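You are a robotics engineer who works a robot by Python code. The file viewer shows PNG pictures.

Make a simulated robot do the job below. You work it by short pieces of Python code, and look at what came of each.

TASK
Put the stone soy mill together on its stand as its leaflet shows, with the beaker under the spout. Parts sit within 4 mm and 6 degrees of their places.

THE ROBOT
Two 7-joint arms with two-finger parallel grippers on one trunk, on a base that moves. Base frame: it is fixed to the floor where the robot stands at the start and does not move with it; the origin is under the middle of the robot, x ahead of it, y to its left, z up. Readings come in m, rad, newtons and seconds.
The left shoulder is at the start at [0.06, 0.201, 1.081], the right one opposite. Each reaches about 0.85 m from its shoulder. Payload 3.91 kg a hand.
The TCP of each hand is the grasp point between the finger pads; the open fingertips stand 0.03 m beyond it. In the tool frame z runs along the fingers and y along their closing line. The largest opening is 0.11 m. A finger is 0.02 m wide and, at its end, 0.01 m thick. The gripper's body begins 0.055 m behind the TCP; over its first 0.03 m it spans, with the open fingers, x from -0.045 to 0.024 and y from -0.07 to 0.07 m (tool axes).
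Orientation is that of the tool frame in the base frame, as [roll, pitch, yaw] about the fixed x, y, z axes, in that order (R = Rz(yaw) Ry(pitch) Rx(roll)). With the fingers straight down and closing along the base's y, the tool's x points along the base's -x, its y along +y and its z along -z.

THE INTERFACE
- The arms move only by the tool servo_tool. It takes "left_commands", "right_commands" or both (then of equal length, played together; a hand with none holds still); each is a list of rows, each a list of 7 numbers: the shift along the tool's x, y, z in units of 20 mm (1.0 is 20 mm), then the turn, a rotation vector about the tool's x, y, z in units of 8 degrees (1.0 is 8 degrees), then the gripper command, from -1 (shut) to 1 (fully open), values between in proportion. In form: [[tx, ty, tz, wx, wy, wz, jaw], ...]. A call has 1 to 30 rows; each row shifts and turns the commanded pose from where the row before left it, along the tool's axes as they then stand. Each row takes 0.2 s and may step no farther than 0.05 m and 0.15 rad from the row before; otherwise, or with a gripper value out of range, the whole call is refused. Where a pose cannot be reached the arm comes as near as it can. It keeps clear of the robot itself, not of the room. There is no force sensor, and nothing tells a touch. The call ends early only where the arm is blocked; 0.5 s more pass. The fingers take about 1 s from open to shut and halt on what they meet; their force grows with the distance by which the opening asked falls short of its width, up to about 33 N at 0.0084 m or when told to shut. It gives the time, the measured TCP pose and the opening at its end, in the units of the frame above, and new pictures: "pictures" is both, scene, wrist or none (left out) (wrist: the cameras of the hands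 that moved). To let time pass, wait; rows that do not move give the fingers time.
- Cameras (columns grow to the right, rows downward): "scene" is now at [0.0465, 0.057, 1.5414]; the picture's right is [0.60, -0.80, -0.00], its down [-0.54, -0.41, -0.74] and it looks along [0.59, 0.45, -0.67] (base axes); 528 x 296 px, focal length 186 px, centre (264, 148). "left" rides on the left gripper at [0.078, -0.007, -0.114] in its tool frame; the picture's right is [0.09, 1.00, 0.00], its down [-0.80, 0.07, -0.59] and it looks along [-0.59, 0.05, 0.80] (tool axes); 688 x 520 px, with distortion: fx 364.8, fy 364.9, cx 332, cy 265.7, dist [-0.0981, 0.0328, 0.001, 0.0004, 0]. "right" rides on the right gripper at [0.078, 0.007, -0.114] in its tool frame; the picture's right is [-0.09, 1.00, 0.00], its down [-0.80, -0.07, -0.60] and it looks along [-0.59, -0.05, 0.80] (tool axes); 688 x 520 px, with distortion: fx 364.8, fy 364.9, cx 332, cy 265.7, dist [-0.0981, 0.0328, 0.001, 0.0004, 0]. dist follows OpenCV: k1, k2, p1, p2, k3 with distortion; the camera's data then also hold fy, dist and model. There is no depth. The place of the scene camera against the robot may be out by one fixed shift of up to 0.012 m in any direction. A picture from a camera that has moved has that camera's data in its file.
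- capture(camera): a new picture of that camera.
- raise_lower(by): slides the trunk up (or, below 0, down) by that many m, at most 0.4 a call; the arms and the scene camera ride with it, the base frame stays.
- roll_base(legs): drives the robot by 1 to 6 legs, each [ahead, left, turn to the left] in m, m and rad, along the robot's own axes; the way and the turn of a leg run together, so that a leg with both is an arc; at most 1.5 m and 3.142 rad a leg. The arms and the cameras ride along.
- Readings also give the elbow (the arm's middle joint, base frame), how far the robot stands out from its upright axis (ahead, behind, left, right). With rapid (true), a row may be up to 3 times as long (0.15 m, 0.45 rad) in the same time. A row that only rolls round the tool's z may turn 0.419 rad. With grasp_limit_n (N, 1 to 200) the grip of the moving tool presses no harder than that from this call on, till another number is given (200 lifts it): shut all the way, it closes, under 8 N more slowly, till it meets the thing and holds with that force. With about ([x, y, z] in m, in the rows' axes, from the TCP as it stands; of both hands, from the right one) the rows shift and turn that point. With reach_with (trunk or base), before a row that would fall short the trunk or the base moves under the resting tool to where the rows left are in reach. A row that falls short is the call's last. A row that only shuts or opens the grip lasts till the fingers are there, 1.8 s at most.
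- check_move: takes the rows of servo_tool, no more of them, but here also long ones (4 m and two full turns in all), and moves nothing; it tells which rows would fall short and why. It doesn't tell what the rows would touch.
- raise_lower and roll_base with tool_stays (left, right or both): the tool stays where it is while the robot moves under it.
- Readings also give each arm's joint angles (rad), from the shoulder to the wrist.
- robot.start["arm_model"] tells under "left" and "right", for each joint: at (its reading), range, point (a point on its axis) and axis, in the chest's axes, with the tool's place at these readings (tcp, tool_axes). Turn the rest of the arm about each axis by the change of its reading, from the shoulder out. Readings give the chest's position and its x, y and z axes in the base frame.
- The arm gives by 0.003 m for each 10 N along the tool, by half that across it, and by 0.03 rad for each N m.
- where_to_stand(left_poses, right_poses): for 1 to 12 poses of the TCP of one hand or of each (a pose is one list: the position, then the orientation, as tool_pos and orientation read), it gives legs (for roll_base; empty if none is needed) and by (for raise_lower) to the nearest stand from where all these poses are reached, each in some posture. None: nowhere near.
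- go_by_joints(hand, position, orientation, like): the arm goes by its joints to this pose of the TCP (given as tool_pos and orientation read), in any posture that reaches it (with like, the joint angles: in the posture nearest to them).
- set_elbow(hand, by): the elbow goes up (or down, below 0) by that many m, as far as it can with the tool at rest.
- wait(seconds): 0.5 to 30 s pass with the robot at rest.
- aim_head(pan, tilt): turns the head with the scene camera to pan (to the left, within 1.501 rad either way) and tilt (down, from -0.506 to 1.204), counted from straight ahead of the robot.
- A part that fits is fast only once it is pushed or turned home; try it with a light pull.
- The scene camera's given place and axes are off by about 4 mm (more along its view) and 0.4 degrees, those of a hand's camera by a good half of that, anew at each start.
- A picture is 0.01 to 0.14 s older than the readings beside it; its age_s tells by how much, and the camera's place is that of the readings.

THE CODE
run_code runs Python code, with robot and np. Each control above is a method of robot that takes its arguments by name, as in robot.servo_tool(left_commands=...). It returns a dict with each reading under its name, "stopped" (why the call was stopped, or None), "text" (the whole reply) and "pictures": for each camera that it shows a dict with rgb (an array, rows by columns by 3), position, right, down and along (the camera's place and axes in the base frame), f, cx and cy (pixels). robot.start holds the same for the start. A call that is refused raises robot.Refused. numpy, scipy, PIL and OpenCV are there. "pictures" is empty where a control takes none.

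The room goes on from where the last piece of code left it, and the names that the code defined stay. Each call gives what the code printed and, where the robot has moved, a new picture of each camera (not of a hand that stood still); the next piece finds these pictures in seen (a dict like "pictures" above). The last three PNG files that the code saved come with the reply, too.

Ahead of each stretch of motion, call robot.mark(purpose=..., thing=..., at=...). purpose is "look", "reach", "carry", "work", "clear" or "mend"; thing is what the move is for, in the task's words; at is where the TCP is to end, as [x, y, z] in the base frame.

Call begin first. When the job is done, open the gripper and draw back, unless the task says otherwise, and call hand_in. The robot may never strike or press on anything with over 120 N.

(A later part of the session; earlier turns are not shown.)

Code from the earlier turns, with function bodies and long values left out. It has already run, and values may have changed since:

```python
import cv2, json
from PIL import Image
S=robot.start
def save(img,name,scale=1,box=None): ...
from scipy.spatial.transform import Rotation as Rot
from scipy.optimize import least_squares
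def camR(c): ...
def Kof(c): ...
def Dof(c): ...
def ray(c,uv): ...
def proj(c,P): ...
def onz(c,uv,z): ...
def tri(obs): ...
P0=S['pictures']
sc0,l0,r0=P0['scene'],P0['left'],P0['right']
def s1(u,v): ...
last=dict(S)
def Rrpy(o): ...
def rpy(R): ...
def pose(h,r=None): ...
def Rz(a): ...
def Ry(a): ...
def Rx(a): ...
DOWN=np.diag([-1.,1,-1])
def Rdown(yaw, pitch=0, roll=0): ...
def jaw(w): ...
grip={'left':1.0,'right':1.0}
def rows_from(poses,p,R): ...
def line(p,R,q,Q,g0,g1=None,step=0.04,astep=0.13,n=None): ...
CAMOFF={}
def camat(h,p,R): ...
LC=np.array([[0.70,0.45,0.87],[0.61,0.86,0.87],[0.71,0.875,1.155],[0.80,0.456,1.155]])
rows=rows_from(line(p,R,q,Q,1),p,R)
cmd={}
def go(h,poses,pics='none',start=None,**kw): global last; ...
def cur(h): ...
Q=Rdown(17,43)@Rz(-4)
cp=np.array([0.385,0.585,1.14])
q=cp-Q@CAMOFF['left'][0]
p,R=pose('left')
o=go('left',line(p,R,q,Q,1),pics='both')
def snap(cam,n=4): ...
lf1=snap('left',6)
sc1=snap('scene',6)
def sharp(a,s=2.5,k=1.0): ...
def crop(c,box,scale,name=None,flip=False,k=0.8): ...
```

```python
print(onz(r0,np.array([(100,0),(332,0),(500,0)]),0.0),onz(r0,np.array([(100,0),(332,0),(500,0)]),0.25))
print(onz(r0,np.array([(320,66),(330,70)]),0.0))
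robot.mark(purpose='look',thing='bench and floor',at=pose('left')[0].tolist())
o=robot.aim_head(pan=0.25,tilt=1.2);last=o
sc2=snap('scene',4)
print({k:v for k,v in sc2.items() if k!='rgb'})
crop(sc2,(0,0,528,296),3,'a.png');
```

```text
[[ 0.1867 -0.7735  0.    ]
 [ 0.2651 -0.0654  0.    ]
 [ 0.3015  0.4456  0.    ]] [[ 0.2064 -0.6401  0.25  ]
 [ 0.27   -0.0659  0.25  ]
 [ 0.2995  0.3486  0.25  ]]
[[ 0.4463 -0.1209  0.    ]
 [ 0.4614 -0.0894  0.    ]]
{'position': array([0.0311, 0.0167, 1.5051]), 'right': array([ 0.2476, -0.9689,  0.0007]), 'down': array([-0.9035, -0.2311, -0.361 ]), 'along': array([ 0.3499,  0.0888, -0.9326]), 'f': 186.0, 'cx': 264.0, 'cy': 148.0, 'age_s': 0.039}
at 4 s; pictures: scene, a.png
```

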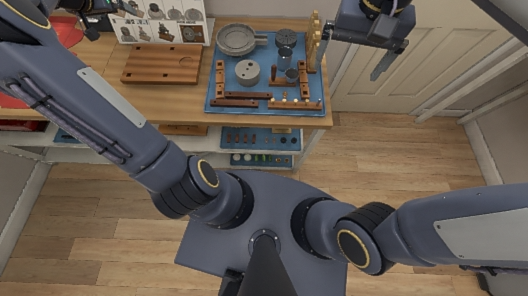

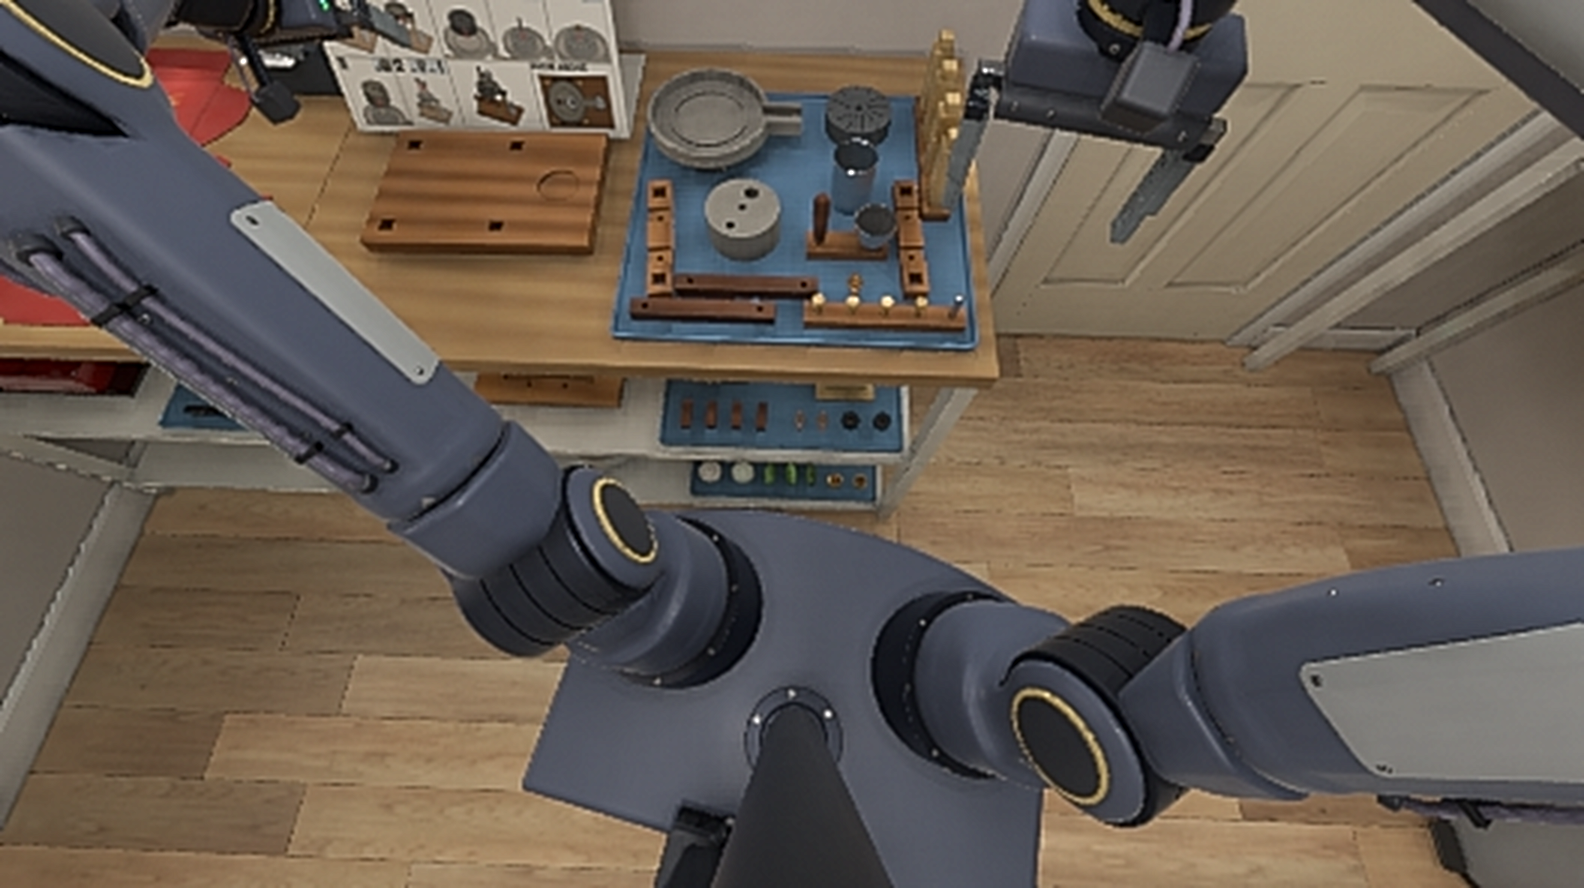

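```python
TH=12.3
def T2B(u,v,z=None):
    a=np.radians(TH);x=u*np.cos(a)-v*np.sin(a);y=u*np.sin(a)+v*np.cos(a)
    return np.array([x,y] if z is None else [x,y,z])
def B2T(P): return np.array(P)@Rz(TH)
def s3(u,v): return ((u+.5)/3-.5,(v+.5)/3-.5)
for z in [0.85,0.9,0.93]:
    print(z,[onz(sc2,s3(*uv),z) for uv in [(840,525),(525,785),(690,512),(1010,600)]])
print('edge',[B2T(onz(sc2,s3(*uv),0.865)) for uv in [(998,378),(450,360),(100,345),(975,60),(640,52)]])
print('foot',B2T(onz(sc2,s3(885,515),0)),B2T(onz(sc2,s3(150,488),0)),B2T(onz(sc2,s3(1200,345),0)),B2T(onz(sc2,s3(1500,570),0)))
print('shelf1',[B2T(x) for x in tri([(r0,(270+178/3,292/3)),(sc0,s1(915,1262))])[:1]], [B2T(x) for x in tri([(r0,(270+843/3,92/3)),(sc0,s1(385,1000))])[:1]])
print('shelf2', [B2T(x) for x in tri([(r0,(270+657/3,70/3)),(sc0,s1(395,1140))])[:1]])
pts=dict(h1=(387,225,.885),h2=(496,226,.885),h3=(415,145,.885),h4=(516,146,.885),rec=(558,184,.885),leg1=(947,133,1.0),leg4=(944,38,1.0),basin=(707,113,.9),bed=(858,108,.9),beak=(856,153,.945),axle=(958,300,.915),runner=(742,207,.916),rail=(703,308,.885))
for k,(u,v,z) in pts.items(): print(k,B2T(onz(sc2,s3(u,v),z)))
```

```text
0.85 [array([ 0.1917, -0.0006,  0.85  ]), array([-0.1505,  0.2515,  0.85  ]), array([0.1625, 0.1777, 0.85  ]), array([ 0.155 , -0.2068,  0.85  ])]
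0.9 [array([0.1794, 0.0007, 0.9   ]), array([-0.1366,  0.2336,  0.9   ]), array([0.1524, 0.1654, 0.9   ]), array([ 0.1455, -0.1897,  0.9   ])]
0.93 [array([0.172 , 0.0015, 0.93  ]), array([-0.1283,  0.2229,  0.93  ]), array([0.1464, 0.158 , 0.93  ]), array([ 0.1398, -0.1795,  0.93  ])]
edge [array([ 0.3837, -0.243 ,  0.865 ]), array([0.3846, 0.4701, 0.865 ]), array([0.3904, 0.9376, 0.865 ]), array([ 0.9852, -0.2627,  0.865 ]), array([0.9844, 0.3019, 0.865 ])]
foot [ 0.4184 -0.2316  0.    ] [0.4224 1.8281 0.    ] [ 0.9947 -1.2236  0.    ] [ 0.3267 -1.8654  0.    ]
shelf1 [array([ 0.4158, -0.1837,  0.5138])] [array([0.4223, 0.2759, 0.5029])]
shelf2 [array([0.4187, 0.2771, 0.1497])]
h1 [0.5848 0.5998 0.885 ]
h2 [0.5885 0.4464 0.885 ]
h3 [0.737  0.6031 0.885 ]
h4 [0.7405 0.4509 0.885 ]
rec [0.6685 0.3739 0.885 ]
leg1 [ 0.6505 -0.1597  1.    ]
leg4 [ 0.8267 -0.1669  1.    ]
basin [0.8008 0.1665 0.9   ]
bed [ 0.8197 -0.0615  0.9   ]
beak [ 0.6761 -0.053   0.945 ]
axle [ 0.4656 -0.1836  0.915 ]
runner [0.6052 0.0988 0.916 ]
rail [0.4629 0.1431 0.885 ]
at 4 s; pictures: none, as the robot has not moved
```

```python
Q=Rdown(TH+5,-20);cp=T2B(0.385,-0.05,1.29);q=cp-Q@CAMOFF['right'][0]
print(q)
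p,R=pose('right')
path=line(p,R,q,Q,1)
print(robot.check_move(right_commands=rows_from(path,p,R))['text'])
robot.mark(purpose='look',thing='tray and own base',at=q.tolist())
o=go('right',path)
r1=snap('right');print(o['text'])
crop(r1,(0,0,688,330),2,'a.png');
```

```text
[0.4225 0.0363 1.1566]
every row is in reach
right t 5.5 at [0.4212 0.0349 1.1572] err mm [-1.3 -1.4  0.6] rot [0.22 0.13 0.18] open 0.1099
clock: 5.5
left_tool_pos: [0.5091, 0.6364, 1.1059]
left_orientation: [-3.079, 0.746, -2.753]
left_opening: 0.1099
left_joint angles: [0.691, 0.387, -0.131, 1.223, 0.332, 0.66, -0.728]
left_elbow: [0.1569, 0.3864, 1.3485]
right_tool_pos: [0.4212, 0.0349, 1.1572]
right_orientation: [3.137, -0.35, -2.835]
right_opening: 0.1099
right_joint angles: [-0.604, 0.78, 0.119, 1.035, -0.192, 1.876, 0.459]
right_elbow: [0.255, -0.1573, 1.3545]
right joints allow a turn about the tool's z of: [3.142, -3.665]
trunk travel left (down, up): [-0.525, 0.065]
robot x, y, heading: [0.001, -0.0003, -0.001]
stands out: [0.556, 0.287, 0.707, 0.296]
chest position: [0.0021, 0.0008, 1.081]
chest axes: [[1.0, 0.0, -0.0018], [0.0, 1.0, -0.0015], [0.0018, 0.0015, 1.0]]
head pan, tilt: [0.25, 1.201]
at 5 s; pictures: scene, right, a.png
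```

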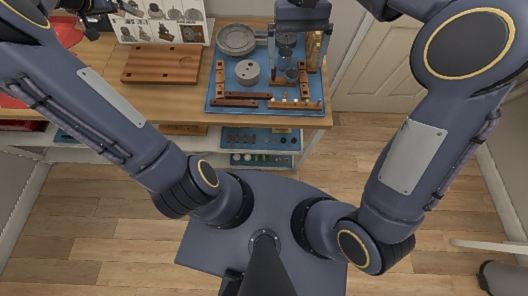

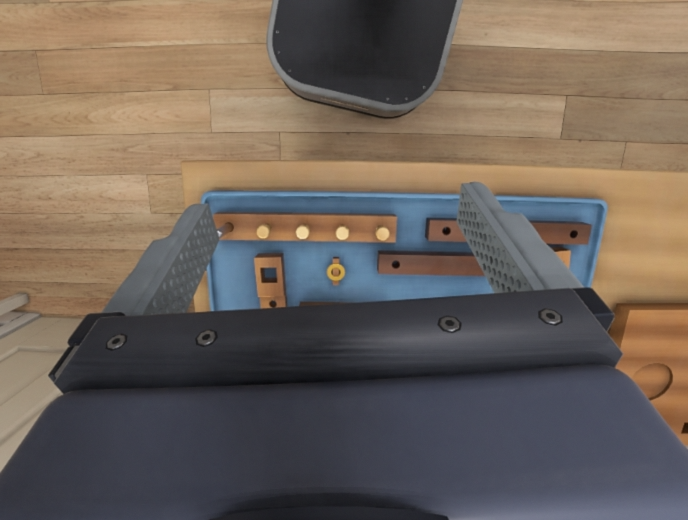

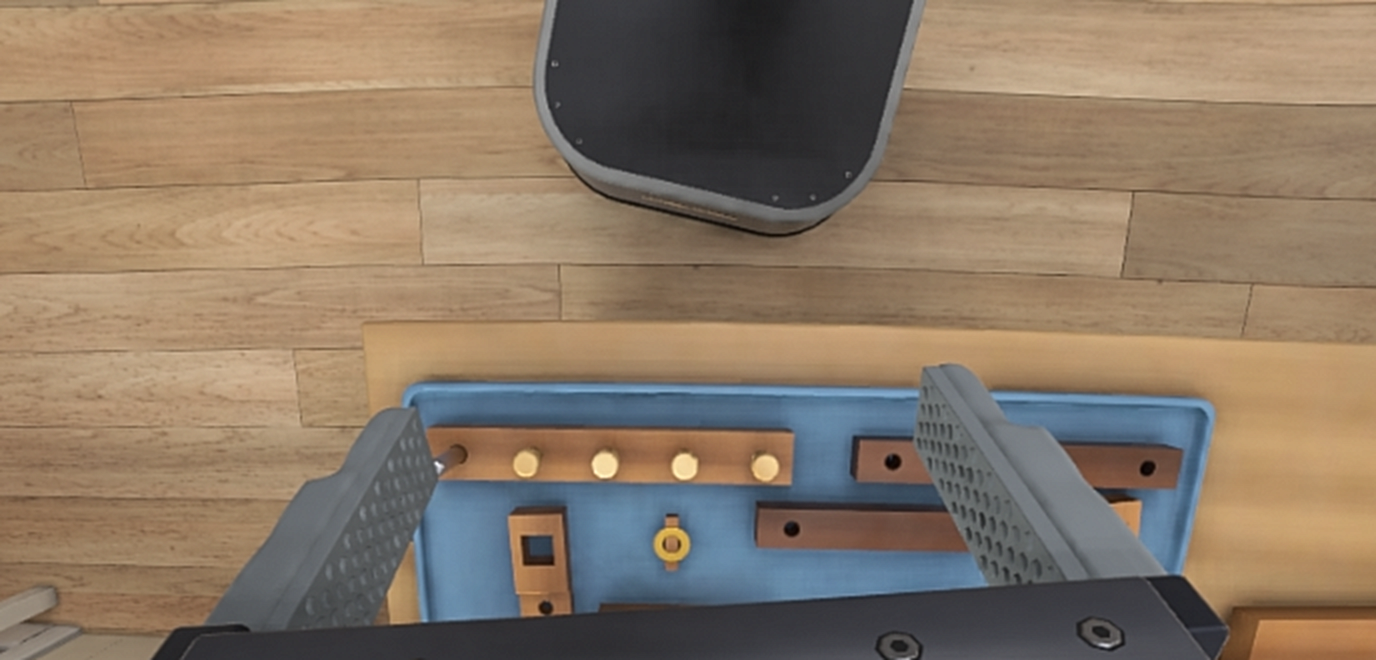

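```python
bo=np.array([(272,0),(267,40),(272,64),(288,84),(300,97),(340,108),(385,118),(405,114),(428,97),(442,72),(452,40),(463,0)],float)
for z in [0.03,0.2,0.3]: print(z,onz(r1,bo,z)[:,:2].T.round(3))
AM=S['arm_model']
def fk(h,q):
    m=AM[h];R=np.eye(3);t=np.zeros(3);pts=[];axs=[]
    for i in range(7):
        a=np.array(m['axis'][i]);a/=np.linalg.norm(a);pt=np.array(m['point'][i])
        pts.append(R@pt+t);axs.append(R@a)
        Ri=Rot.from_rotvec(a*(q[i]-m['at'][i])).as_matrix()
        t=R@(pt-Ri@pt)+t;R=R@Ri
    return R@np.array(m['tcp'])+t,R@np.array(m['tool_axes']).T,np.array(pts),np.array(axs)
pp,RR,_,_=fk('right',last['right_joint angles']);print(pp+np.array(last['chest position']),last['right_tool_pos'])
def ik(h,p,R,q0,w=0.02):
    m=AM[h];lo,hi=np.array(m['range']).T
    def f(q):
        a,B,_,_=fk(h,q);return np.r_[(a-p)*10,Rot.from_matrix(B@R.T).as_rotvec(),w*(q-q0)*0.3]
    s=least_squares(f,np.clip(q0,lo+.01,hi-.01),bounds=(lo,hi));r=f(s.x)
    return s.x,np.linalg.norm(r[:3])/10,np.linalg.norm(r[3:6])
def test(bu,bv,hd,cz,tg,h='right'):
    Rb=Rz(hd)
    for n,(u,v,z,yaw,pit) in tg.items():
        p=Rb.T@np.array([u-bu,v-bv,z-cz]);R=Rdown(yaw-hd,pit)
        q,e,ea=ik(h,p,R,np.array(AM[h]['at']))
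        print(n,q.round(2),round(e*1000,1),round(ea,3),'elbow',(Rb@fk(h,q)[2][3]+[bu,bv,cz]).round(2))
tg=dict(leg4=(0.827,-0.167,0.98,0,0),leg1=(0.65,-0.16,.98,0,0),h3=(0.737,0.603,0.98,0,0),h1=(.585,.6,.98,0,0),axle=(.466,-.184,.91,0,0),rail=(.463,.143,.885,0,0),bed=(.82,-.06,.89,0,0),top=(.66,.525,1.2,0,0))
test(0.11,0.25,50,1.14,tg)
```

```text
0.03 [[-0.04   0.078  0.145  0.194  0.225  0.231  0.228  0.201  0.133  0.049 -0.05  -0.169]
 [-0.292 -0.285 -0.256 -0.193 -0.147 -0.012  0.138  0.198  0.257  0.28   0.285  0.285]]
0.2 [[ 0.018  0.119  0.178  0.22   0.247  0.252  0.25   0.226  0.167  0.095  0.009 -0.094]
 [-0.248 -0.242 -0.217 -0.163 -0.123 -0.006  0.124  0.176  0.227  0.247  0.251  0.251]]
0.3 [[ 0.052  0.144  0.197  0.235  0.26   0.264  0.262  0.241  0.187  0.121  0.044 -0.05 ]
 [-0.223 -0.217 -0.194 -0.145 -0.109 -0.003  0.115  0.163  0.209  0.227  0.231  0.231]]
[0.4192 0.0342 1.1591] [0.4212, 0.0349, 1.1572]
leg4 [ 1.42  0.87 -0.02  0.58 -0.04  1.34 -0.55] 0.0 0.0 elbow [ 0.57 -0.01  1.26]
leg1 [ 1.37  0.44 -0.36  1.49  0.24  0.9  -0.92] 0.0 0.0 elbow [0.5  0.03 1.38]
h3 [ 0.02  1.18 -0.11  0.62 -0.26  1.33  0.87] 0.0 0.0 elbow [0.54 0.37 1.26]
h1 [-0.26  0.93 -0.21  1.28 -0.22  1.    1.13] 0.0 0.0 elbow [0.47 0.36 1.35]
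axle [-0.2  -1.11 -1.62  1.87 -1.31  1.08 -0.19] 0.0 0.0 elbow [ 0.2  -0.13  1.26]
rail [ 0.46  0.5  -0.64  2.62 -0.48 -0.21  0.36] 0.0 0.0 elbow [0.52 0.17 1.39]
bed [ 1.23  0.83 -0.08  1.03 -0.05  0.96 -0.39] 0.0 0.0 elbow [0.58 0.04 1.28]
top [-0.19  0.63 -0.18  0.99 -0.24  1.55  0.92] 0.0 0.0 elbow [0.47 0.28 1.41]
at 5 s; pictures: none, as the robot has not moved
```

```python
x,y,hd=last['robot x, y, heading']
HD=np.radians(TH+50)
d=np.r_[T2B(0.075,0.26)-[x,y],0]@Rz(np.degrees(HD))
legs=[[0,0,float(HD-hd)],[float(d[0]),float(d[1]),0]]
print(legs)
robot.mark(purpose='reach',thing='beaker',at=pose('right')[0].tolist())
o=robot.roll_base(legs=legs,tool_stays='right');last=o;cmd.clear()
print(o['text'])
r2=snap('right')
print(B2T(np.r_[o['robot x, y, heading'][:2],0]))
```

```text
[[0, 0, 1.088340123992467], [0.24718140197942645, 0.11069629152404871, 0]]
clock: 20.1
left_tool_pos: [-0.2889, 1.0216, 1.1075]
left_orientation: [-3.08, 0.747, -1.685]
left_opening: 0.1099
left_joint angles: [0.691, 0.393, -0.131, 1.22, 0.332, 0.66, -0.726]
left_elbow: [-0.2378, 0.5984, 1.3485]
right_tool_pos: [0.4194, 0.0326, 1.1571]
right_orientation: [-3.142, -0.345, -2.844]
right_opening: 0.1099
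right_joint angles: [0.096, -0.719, -0.714, 1.777, -0.75, 1.986, -0.134]
right_elbow: [0.18, -0.0028, 1.3265]
trunk travel left (down, up): [-0.525, 0.065]
robot x, y, heading: [0.0207, 0.2679, 1.063]
stands out: [0.555, 0.287, 0.706, 0.57]
chest position: [0.0218, 0.2708, 1.0821]
chest axes: [[0.4836, 0.8753, -0.0002], [-0.8753, 0.4836, -0.0004], [-0.0002, 0.0004, 1.0]]
head pan, tilt: [0.25, 1.201]
[0.0773 0.2573 0.    ]
at 20 s; pictures: scene, left
```

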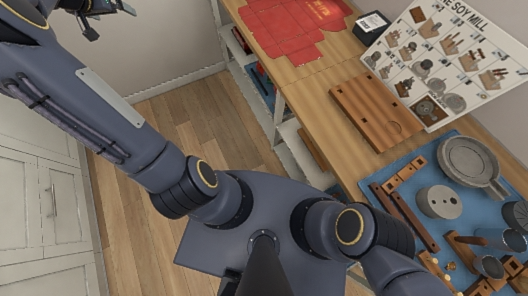

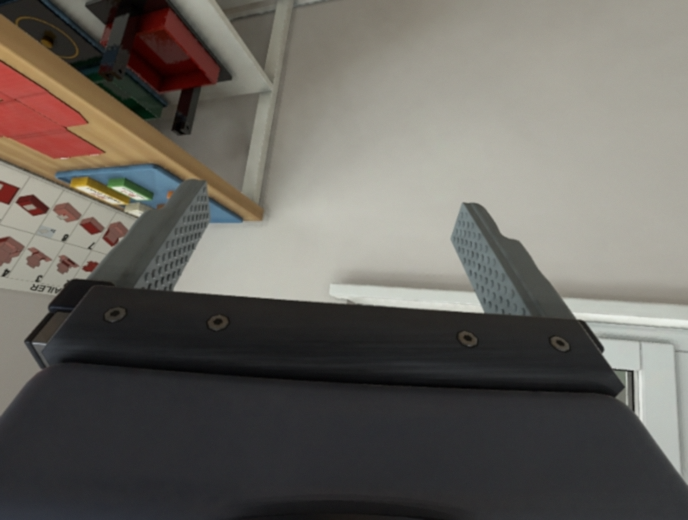

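```python
robot.mark(purpose='look',thing='tray and base board',at=pose('right')[0].tolist())
o=robot.aim_head(pan=-0.85,tilt=0.85);last=o
sc3=snap('scene',6)
crop(sc3,(120,40,440,230),5,'a.png')
def blob(c,uv,r=7,dark=True,ch=None):
    g=c['rgb'].astype(float).mean(2) if ch is None else c['rgb'][...,ch].astype(float)
    u,v=uv
    for _ in range(3):
        x0,y0=int(round(u)),int(round(v));w=g[y0-r:y0+r+1,x0-r:x0+r+1]
        yy,xx=np.mgrid[y0-r:y0+r+1,x0-r:x0+r+1];m=(xx-u)**2+(yy-v)**2<=r*r
        w=w if not dark else -w
        lo,hi=np.percentile(w[m],20),np.percentile(w[m],95)
        k=np.clip((w-(lo+0.3*(hi-lo)))/(0.4*(hi-lo)),0,1)*m
        u,v=(k*xx).sum()/k.sum(),(k*yy).sum()/k.sum()
    return np.array([u,v])
for uv in [(446,231),(396,264),(573,234)]:
    a=blob(r1,uv);P=onz(r1,a,0.885);b=blob(r2,proj(r2,P));print(a,b,B2T(P),(B2T(onz(r2,b,0.885)-P)*1000).round(2))
```

```text
[446.0783 230.6065] [448.4254 230.2993] [0.4624 0.0673 0.885 ] [-0.03  1.27  0.  ]
[395.4772 264.1132] [397.9189 264.1019] [0.5029 0.0118 0.885 ] [-0.15  1.37  0.  ]
[573.2623 233.6789] [575.9075 232.6235] [0.4627 0.2176 0.885 ] [0.18 0.9  0.  ]
at 22 s; pictures: scene, a.png
```

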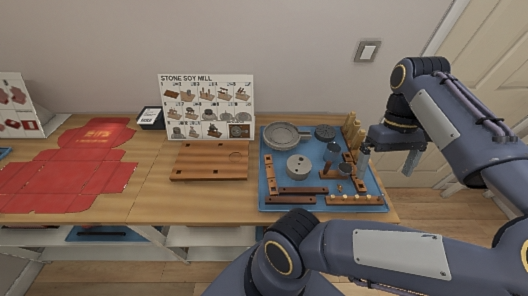

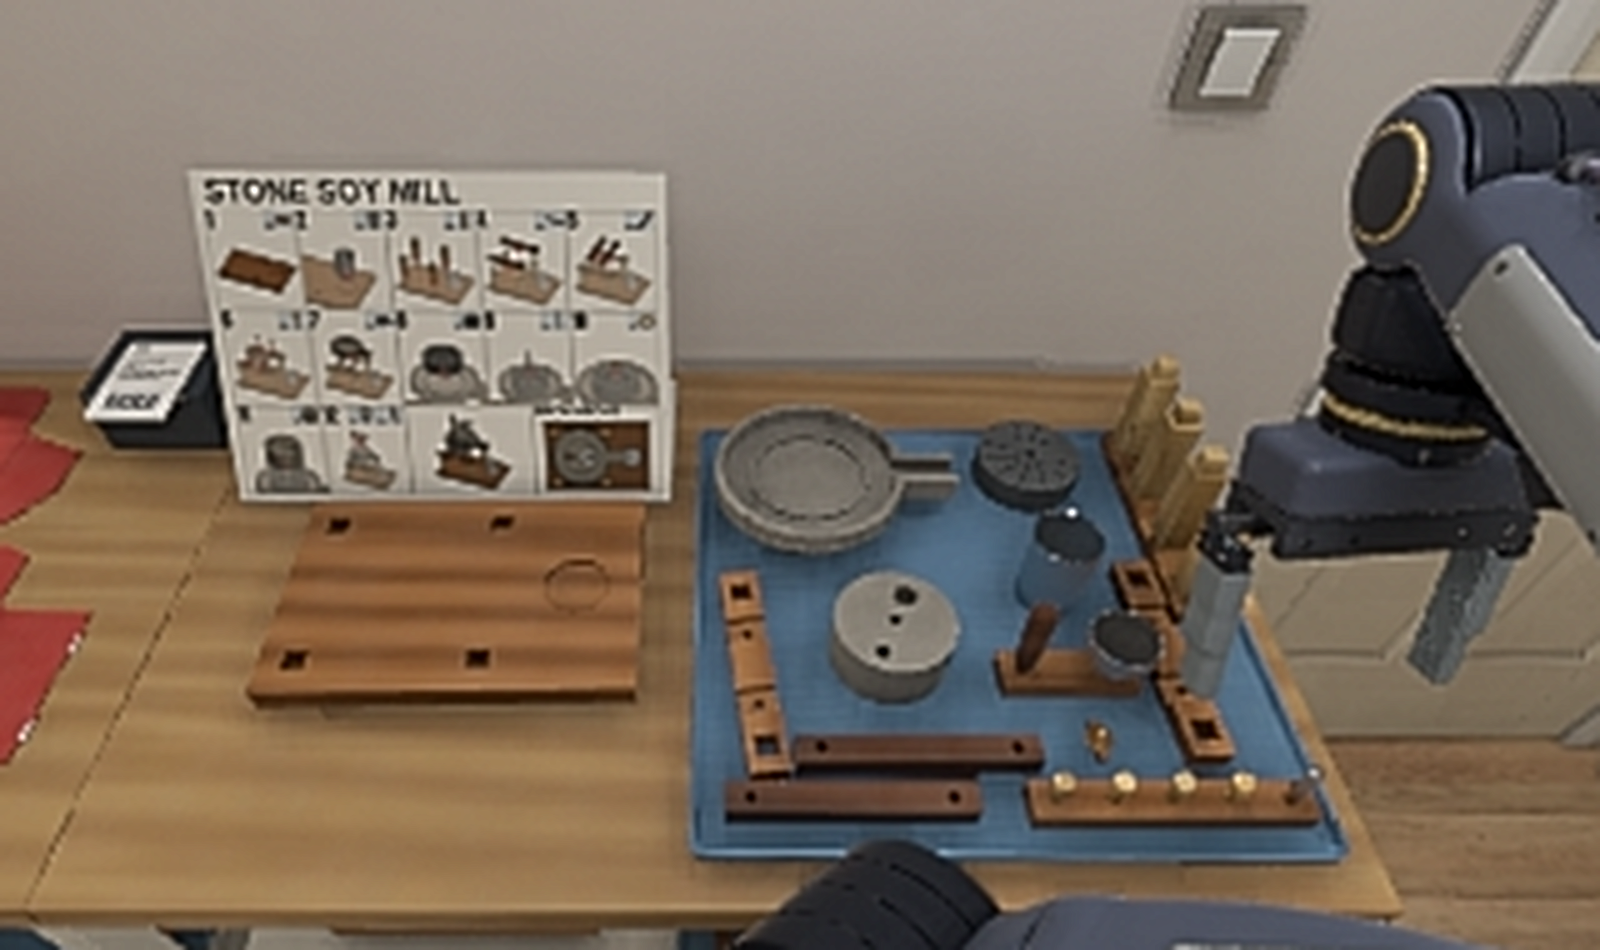

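```python
def W(u,v,z): return T2B(u,v,z)
def Q_(yaw=0,pit=0,roll=0): return Rdown(TH+yaw,pit,roll)
def go2(pl,pr,pics='none',**kw):
    global last
    n=max(len(pl),len(pr));pl=pl+[pl[-1]]*(n-len(pl));pr=pr+[pr[-1]]*(n-len(pr))
    rl=rows_from(pl,*cur('left'));rr=rows_from(pr,*cur('right'))
    for i in range(0,n,30):
        last=robot.servo_tool(left_commands=rl[i:i+30],right_commands=rr[i:i+30],pictures=pics if i+30>=n else 'none',**kw)
        if last['stopped']: break
    for h,P in (('left',pl),('right',pr)):
        q,Q,g=P[-1];grip[h]=g;pm,Rm=pose(h)
        if last['stopped']: print('STOPPED',last['stopped']);cmd.pop(h,None)
        else: cmd[h]=(np.array(q,float),Q)
        print(h,'t',last['clock'],'at',B2T(pm),'err mm',(B2T(pm-q)*1000).round(1),'rot',np.degrees(B2T(Rot.from_matrix(Rm@Q.T).as_rotvec())).round(2),'open',last[h+'_opening'])
    return last
QL=Q_(-40,56);qL=W(0.27,0.83,1.13)-QL@CAMOFF['left'][0];print(B2T(qL))
p,R=pose('left');pl=line(p,R,qL,QL,1,astep=0.14)
print(len(pl),robot.check_move(left_commands=rows_from(pl,p,R))['text'])
qA=W(0.575,-0.05,1.11);QA=Q_(0,0)
p,R=pose('right');pr=line(p,R,qA,QA,1,n=8)
print(robot.check_move(right_commands=rows_from(pr,p,R))['text'])
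```

```text
[0.3802 0.7475 1.1302]
14 every row is in reach
every row is in reach
at 22 s; pictures: scene
```

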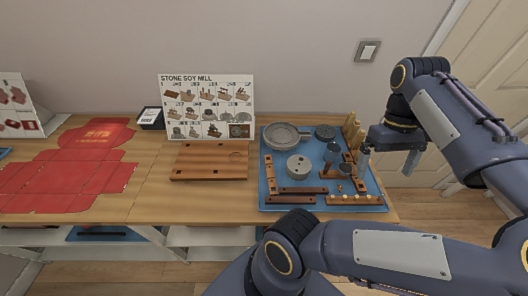

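```python
robot.mark(purpose='reach',thing='beaker',at=qA.tolist())
p,R=pose('right');pr=line(p,R,qA,QA,1,n=14)
o=go2(pl,pr)
print(o['text'])
V={'r0':r0,'r1':r1,'r2':r2}
V['r3']=snap('right');VL={'l1':snap('left')}
crop(V['r3'],(0,0,688,330),2.5,'a.png');crop(VL['l1'],(0,0,688,330),2,'b.png',True);
```

```text
left t 25.7 at [0.3793 0.7485 1.1292] err mm [-0.9  1.  -1. ] rot [ 0.32  0.36 -0.09] open 0.1099
right t 25.7 at [ 0.5751 -0.0472  1.1095] err mm [ 0.1  2.8 -0.5] rot [ 0.15  0.06 -0.23] open 0.1099
clock: 25.7
left_tool_pos: [0.2111, 0.8121, 1.1292]
left_orientation: [3.141, 0.969, 2.656]
left_opening: 0.1099
left_joint angles: [0.281, 0.682, 0.473, 1.234, 0.346, 1.223, -1.578]
left_elbow: [-0.1523, 0.6714, 1.3086]
right_tool_pos: [0.572, 0.0764, 1.1095]
right_orientation: [3.139, -0.001, -2.931]
right_opening: 0.1099
right_joint angles: [-0.12, -0.433, -1.075, 1.644, -0.576, 1.415, -0.11]
right_elbow: [0.2655, 0.0435, 1.3628]
left joints allow a turn about the tool's z of: [2.094, -4.887]
right joints allow a turn about the tool's z of: [3.491, -3.316]
trunk travel left (down, up): [-0.525, 0.065]
robot x, y, heading: [0.0206, 0.2677, 1.063]
stands out: [0.635, 0.287, 0.421, 0.631]
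chest position: [0.0242, 0.2711, 1.0822]
chest axes: [[0.4837, 0.8752, -0.001], [-0.8752, 0.4837, 0.0004], [0.0009, 0.0007, 1.0]]
head pan, tilt: [-0.85, 0.85]
at 26 s; pictures: scene, right, left, a.png, b.png
```

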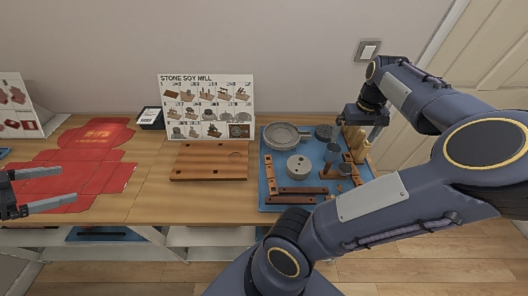

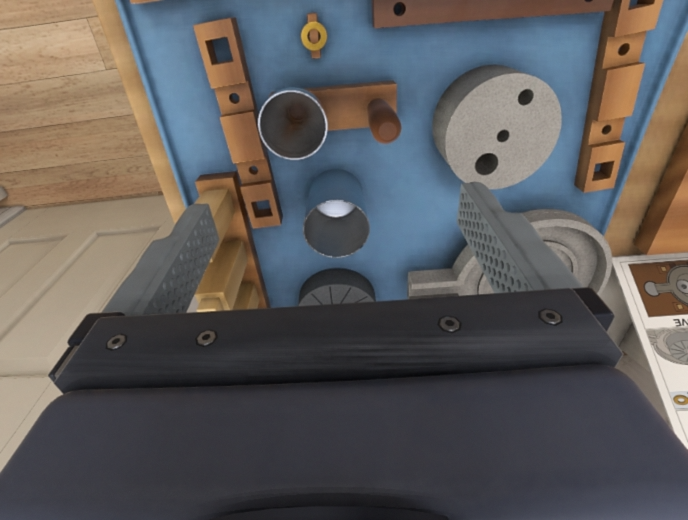

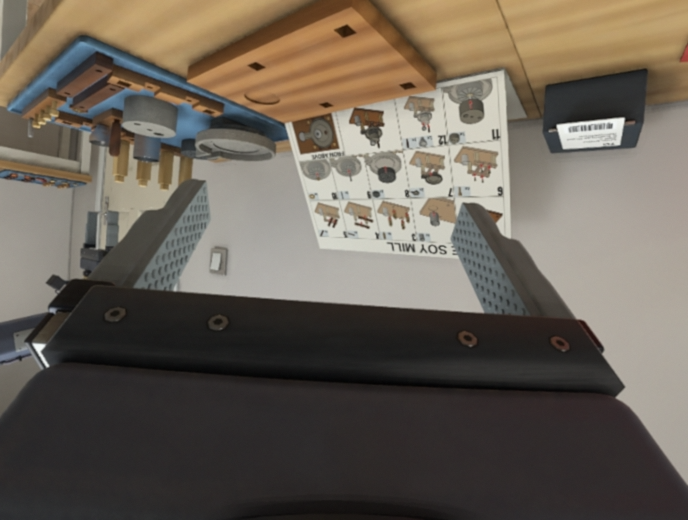

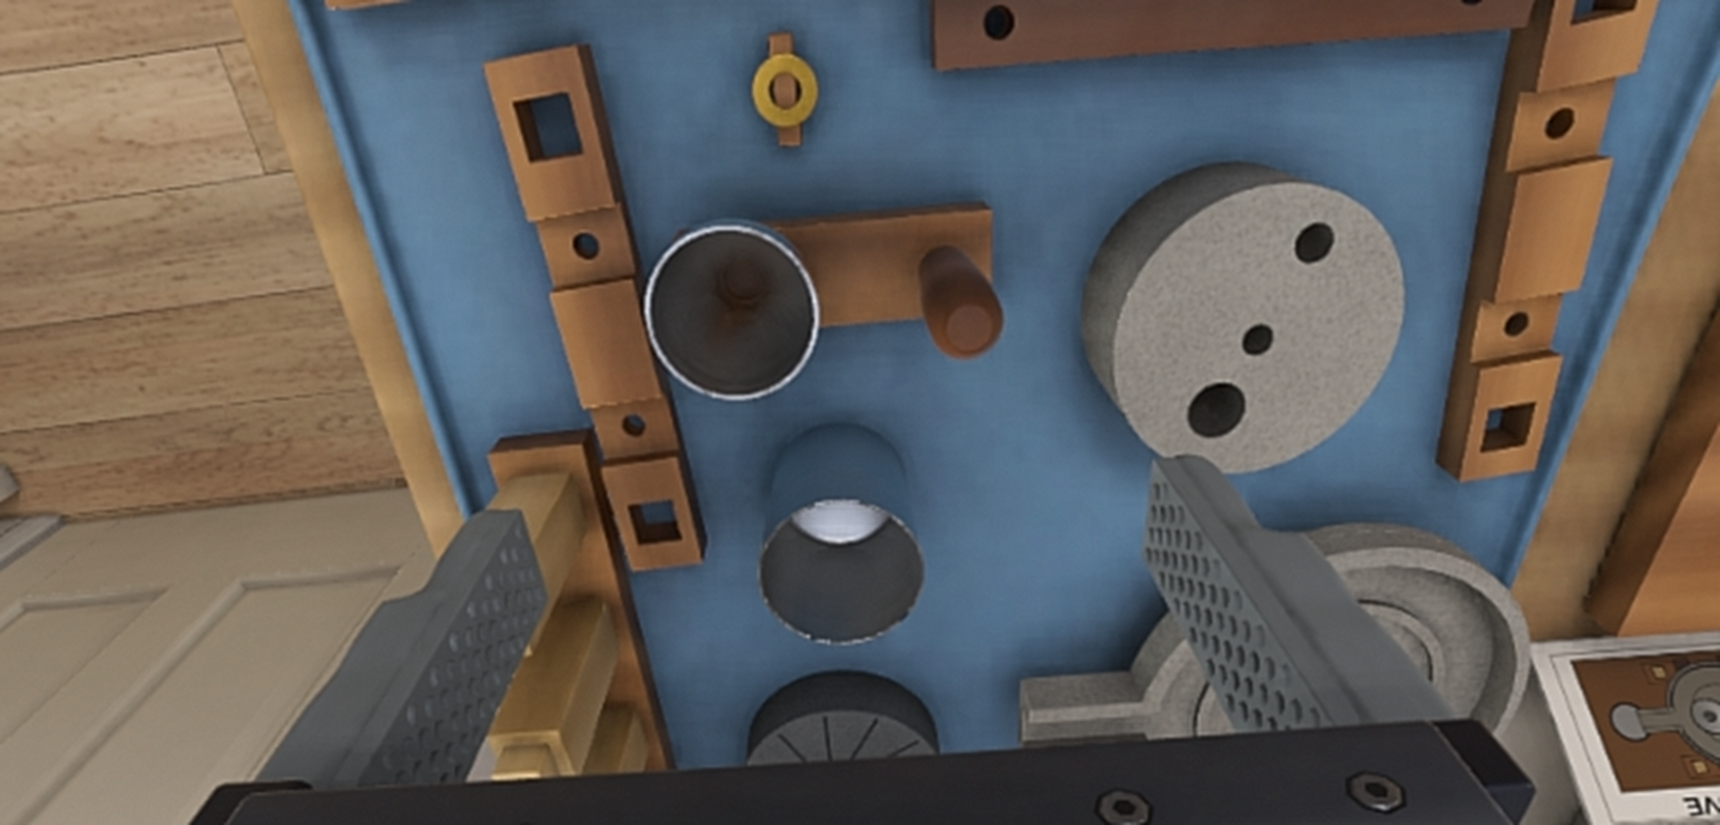

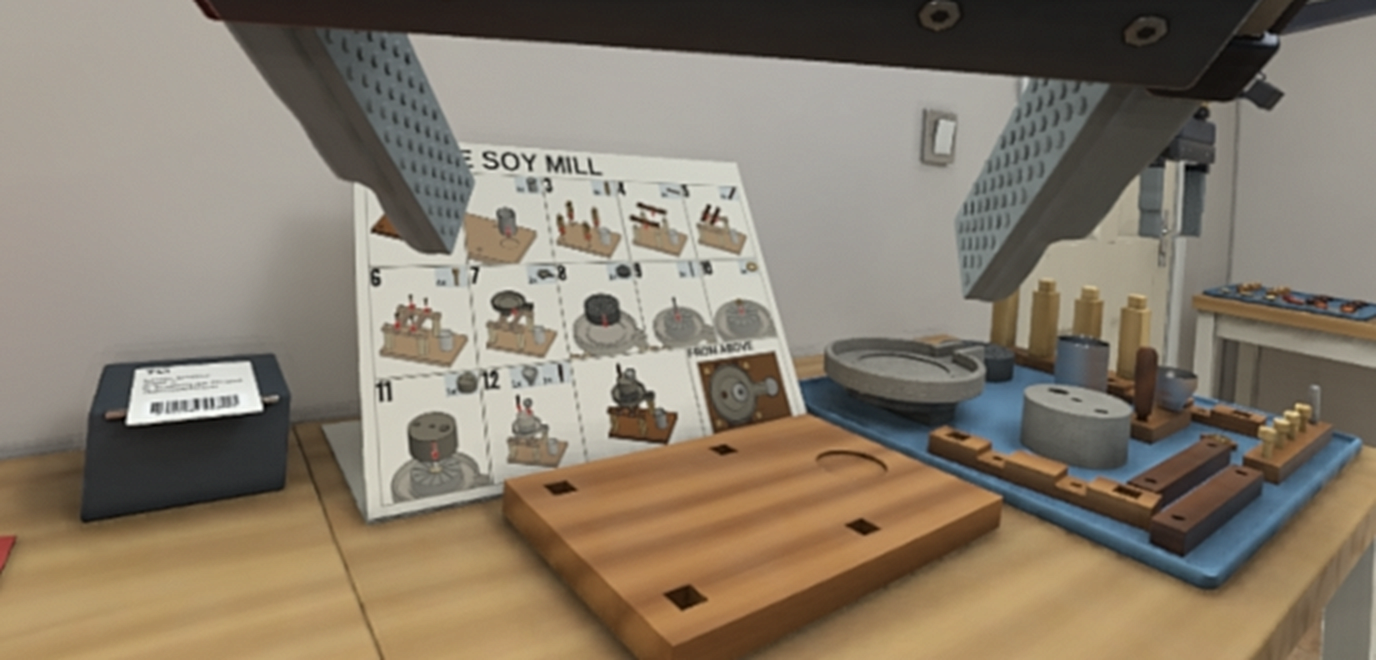

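```python
VL['l1']=snap('left',8)
crop(VL['l1'],(0,30,300,200),6,'a.png',True)
crop(V['r3'],(180,70,420,310),6,'b.png');
```

```text
at 26 s; pictures: a.png, b.png
```

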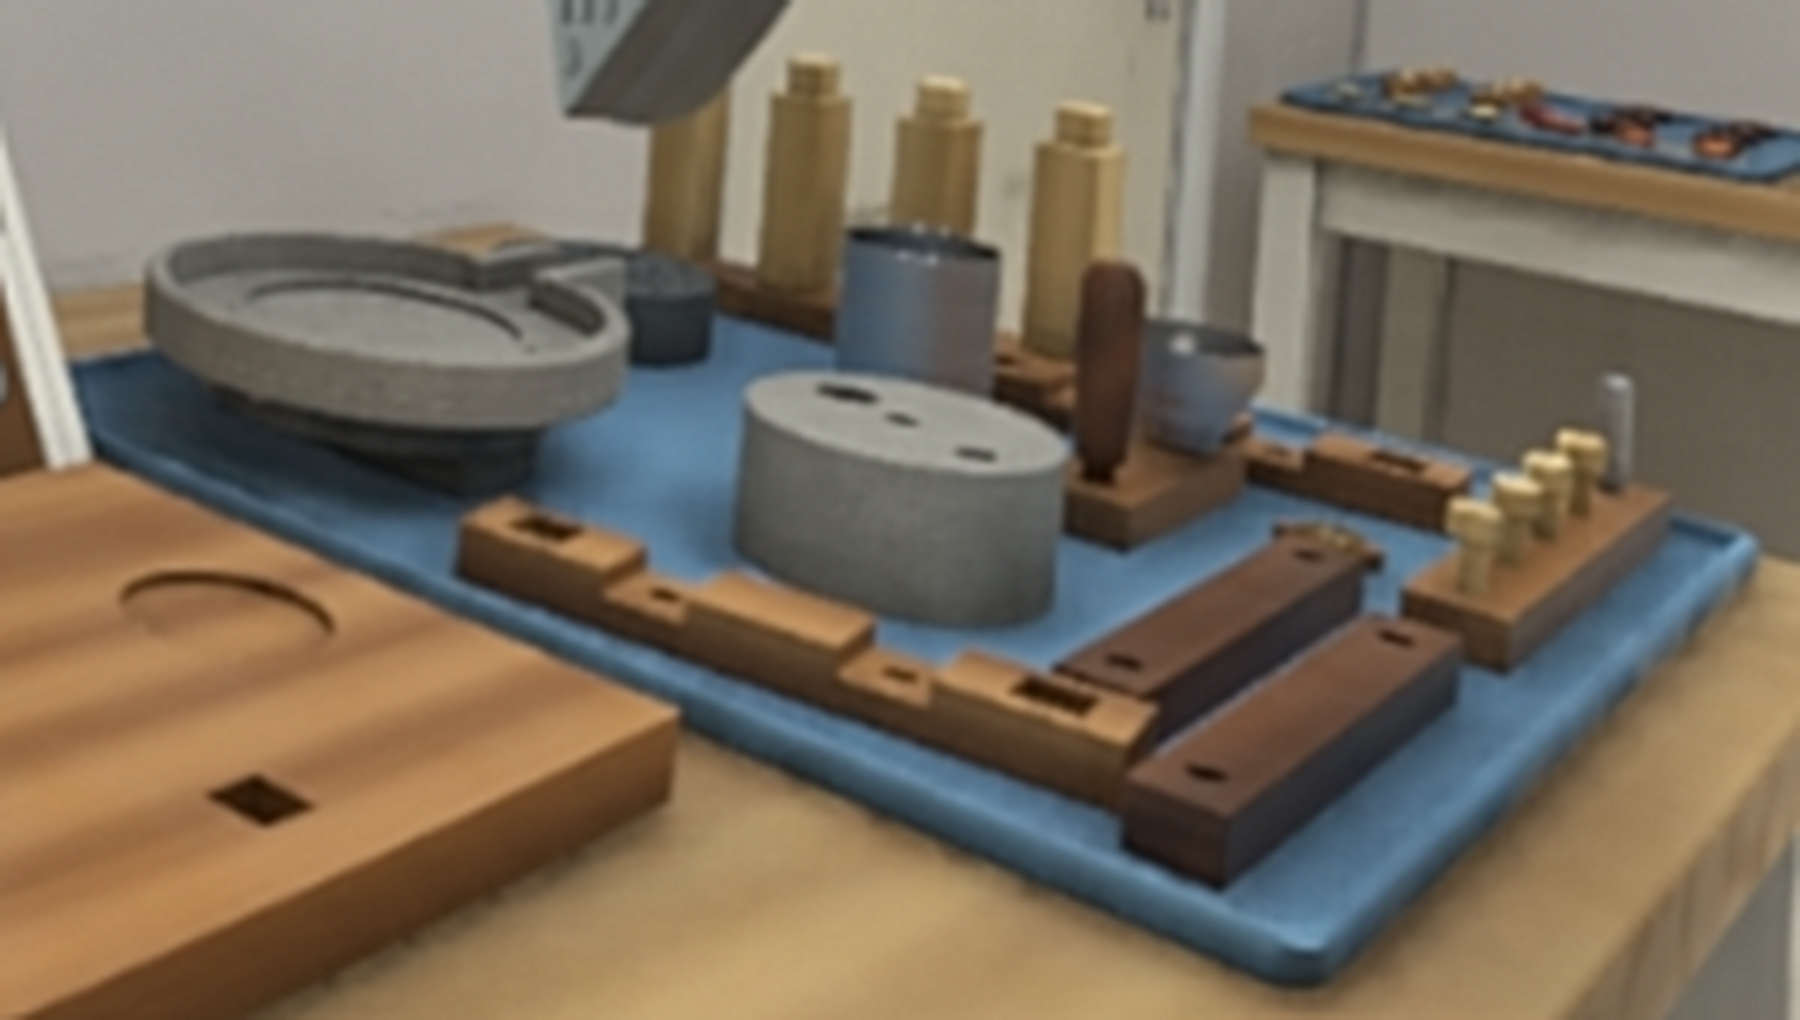

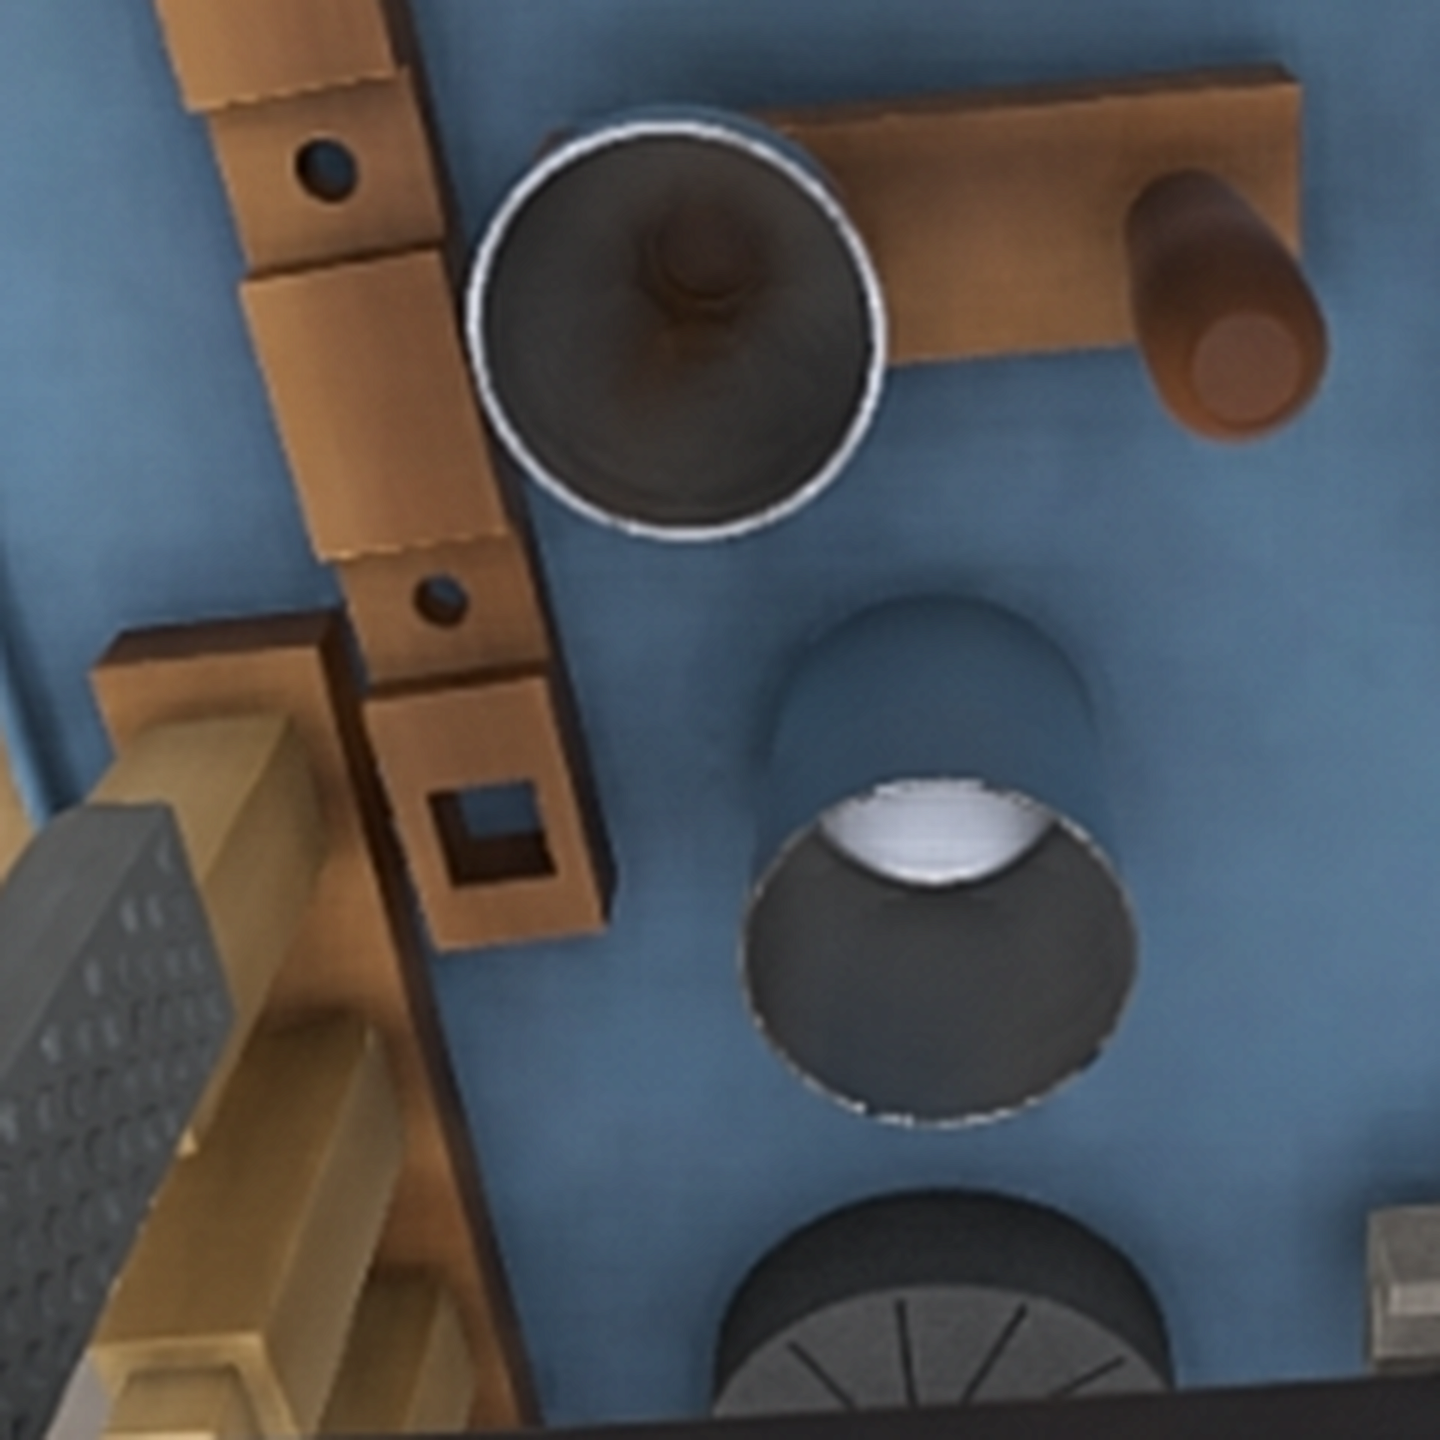

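```python
from scipy.ndimage import map_coordinates, gaussian_filter
RB=Rz(TH)
def Wp(P): return np.array(P,float)@RB.T
def px(box,s,u,v,flip=False):
    if flip: return np.array([box[2]-(u+.5)/s-.5,box[3]-(v+.5)/s-.5])
    return np.array([box[0]+(u+.5)/s-.5,box[1]+(v+.5)/s-.5])
def triB(obs):
    P,r=tri(obs);return B2T(P),r
def onzB(c,uv,z): return B2T(onz(c,uv,z))
def ortho(c,u0,u1,v0,v1,z,res=0.0002,grid=0.01,name=None):
    us=np.arange(u1,u0,-res);vs=np.arange(v1,v0,-res)
    U,Vv=np.meshgrid(us,vs,indexing='ij')
    uv=proj(c,Wp(np.c_[U.ravel(),Vv.ravel(),np.full(U.size,z)])).reshape(*U.shape,2).astype(np.float32)
    im=cv2.remap(c['rgb'],uv[...,0],uv[...,1],cv2.INTER_CUBIC)
    im=np.clip((im/255.)**0.8*270,0,255).astype(np.uint8).copy()
    if grid:
        for g in np.arange(np.ceil(u0/grid),np.floor(u1/grid)+1)*grid:
            y=int(round((u1-g)/res));cv2.line(im,(0,y),(12,y),(255,255,0),1);cv2.putText(im,'%d'%round(g*1000),(14,y+4),0,0.4,(255,255,0),1)
            for h in np.arange(np.ceil(v0/grid),np.floor(v1/grid)+1)*grid: cv2.circle(im,(int(round((v1-h)/res)),y),1,(0,255,0),-1)
        for g in np.arange(np.ceil(v0/grid),np.floor(v1/grid)+1)*grid:
            x=int(round((v1-g)/res));cv2.line(im,(x,0),(x,12),(255,255,0),1);cv2.putText(im,'%d'%round(g*1000),(x-14,24),0,0.4,(255,255,0),1)
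    if name: Image.fromarray(im).save(name)
    return im
bl=(0,30,300,200);br=(180,70,420,310)
l1=VL['l1'];r3=V['r3']
print('beaker rim',triB([(r3,px(br,6,940,955)),(l1,px(bl,6,922,247,True))]))
print('handle top',triB([(r3,px(br,6,1247,366)),(l1,px(bl,6,1112,266,True))]))
print('runner c',triB([(r3,blob(r3,(503,136),9)),(l1,px(bl,6,902,419,True)),(r0,blob(r0,(566,235),6))]))
print('runner h',triB([(r3,blob(r3,(526,97),11)),(l1,px(bl,6,975,454,True)),(r0,blob(r0,(577,212),7))]))
print('rail',triB([(r3,blob(r3,(399,9),8)),(l1,px(bl,6,1308,554,True)),(r1,blob(r1,(396,264),7))]))
for z in [0.94,0.945,0.95]:
    a=onzB(r3,np.array([px(br,6,743,955),px(br,6,1137,950),px(br,6,935,780),px(br,6,945,1125)]),z);print(z,a.mean(0),a[1,1]-a[0,1],a[3,0]-a[2,0])
print(onzB(r3,px(br,6,935,595),0.869))
```

```text
beaker rim (array([ 0.6701, -0.0512,  0.9356]), [array([-0.2, -0.5]), array([0.2, 0.1])])
handle top (array([ 0.5798, -0.0055,  0.9543]), [array([0.2, 0.5]), array([-0.2, -0.1])])
runner c (array([0.6031, 0.1007, 0.9111]), [array([ 0.1, -0.8]), array([0.2, 0. ]), array([-0.1,  0.3])])
runner h (array([0.572 , 0.1148, 0.911 ]), [array([ 0.1, -0.2]), array([-0. , -0.1]), array([0. , 0.2])])
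rail (array([0.5043, 0.0137, 0.8801]), [array([-1. ,  1.5]), array([-0.6, -0.2]), array([0.9, 0. ])])
0.94 [ 0.6685 -0.0509  0.94  ] 0.0594504104922457 0.0605268802382356
0.945 [ 0.6655 -0.0507  0.945 ] 0.05841179395674173 0.05946945745280163
0.95 [ 0.6626 -0.0505  0.95  ] 0.057373177421237764 0.058412034667367885
[ 0.639  -0.0484  0.869 ]
at 26 s; pictures: none, as the robot has not moved
```

```python
def curve(h,pts,Q1=None,g1=None,step=0.04,astep=0.12,rad=0.04,turn=(0,1),gspan=(0,1),endslow=True):
    """smooth path from the commanded pose through bench-frame corner points"""
    p0,R0=cur(h);Q1=R0 if Q1 is None else Q1;g0=grip[h];g1=g0 if g1 is None else g1
    P=[np.array(p0)]+[Wp(x) for x in pts];D=[P[0]]
    for i in range(1,len(P)-1):
        a,b,c=P[i-1],P[i],P[i+1];la,lc=np.linalg.norm(b-a),np.linalg.norm(c-b)
        r=rad[i-1] if np.ndim(rad) else rad
        s=b+(a-b)/la*min(r,la*(1 if i==1 else .5));e=b+(c-b)/lc*min(r,lc*(1 if i==len(P)-2 else .5))
        for t in np.linspace(0,1,15): D.append((1-t)**2*s+2*t*(1-t)*b+t*t*e)
    D.append(P[-1]);D=np.array(D);L=np.r_[0,np.cumsum(np.linalg.norm(np.diff(D,axis=0),axis=1)+1e-12)]
    rv=Rot.from_matrix(R0.T@Q1).as_rotvec();ang=np.linalg.norm(rv)
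    ss=np.linspace(0,1,401);fr=np.clip((ss-turn[0])/(turn[1]-turn[0]),0,1)
    cost=np.maximum(np.diff(ss)*L[-1]/step,np.diff(fr)*ang/astep);C=np.r_[0,np.cumsum(cost+1e-12)]
    n=max(1,int(np.ceil(C[-1]+(1 if endslow and C[-1]>1.5 else 0))))
    w=np.ones(n)
    if endslow and n>=3: w[0]=w[-1]=0.5
    sv=np.interp(np.cumsum(w)/w.sum()*C[-1],C,ss);out=[]
    for s in sv:
        p=np.array([np.interp(s*L[-1],L,D[:,k]) for k in range(3)])
        f=np.clip((s-turn[0])/(turn[1]-turn[0]),0,1);fg=np.clip((s-gspan[0])/(gspan[1]-gspan[0]),0,1)
        out.append((p,R0@Rot.from_rotvec(rv*f).as_matrix(),g0+(g1-g0)*fg))
    return out
hist=[]
def go(h,poses,pics='none',quiet=False,**kw):
    global last
    rows=rows_from(poses,*cur(h))
    for i in range(0,len(rows),30):
        last=robot.servo_tool(**{h+'_commands':rows[i:i+30]},pictures=pics if i+30>=len(rows) else 'none',**kw)
        if last['stopped']: break
    q,Q,g=poses[-1];grip[h]=g;pm,Rm=pose(h)
    if last['stopped']: print('STOPPED',last['stopped']);cmd.pop(h,None)
    else: cmd[h]=(np.array(q,float),Q)
    e=B2T(pm-q)*1000;er=np.degrees(B2T(Rot.from_matrix(Rm@Q.T).as_rotvec()))
    hist.append((h,B2T(q),Q,e,er,last[h+'_joint angles']))
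    if not quiet: print(h,'t',last['clock'],'at',B2T(pm),'err mm',e.round(1),'rot',er.round(2),'open',last[h+'_opening'])
    return last
def chk(h,poses):
    rows=rows_from(poses,*cur(h))
    if len(rows)>30: rows=rows_from(poses[1::2]+[poses[-1]],*cur(h))
    t=robot.check_move(**{h+'_commands':rows})['text']
    if t.strip()!='every row is in reach': print('CHECK',t);return False
    return True
def mark(pu,th,P): robot.mark(purpose=pu,thing=th,at=[float(x) for x in Wp(P)])
tgt=(0.670,-0.051,1.005)
pa=curve('right',[(0.665,-0.051,1.06),tgt],Q_(0,0),jaw(0.088))
mark('reach','beaker',tgt)
if chk('right',pa): go('right',pa)
V['r4']=snap('right');crop(V['r4'],(0,0,688,330),2.5,'a.png');
```

```text
right t 27.8 at [ 0.6701 -0.0486  1.0039] err mm [ 0.1  2.4 -1.1] rot [ 0.26 -0.06 -0.23] open 0.0882
at 28 s; pictures: scene, right, a.png
```

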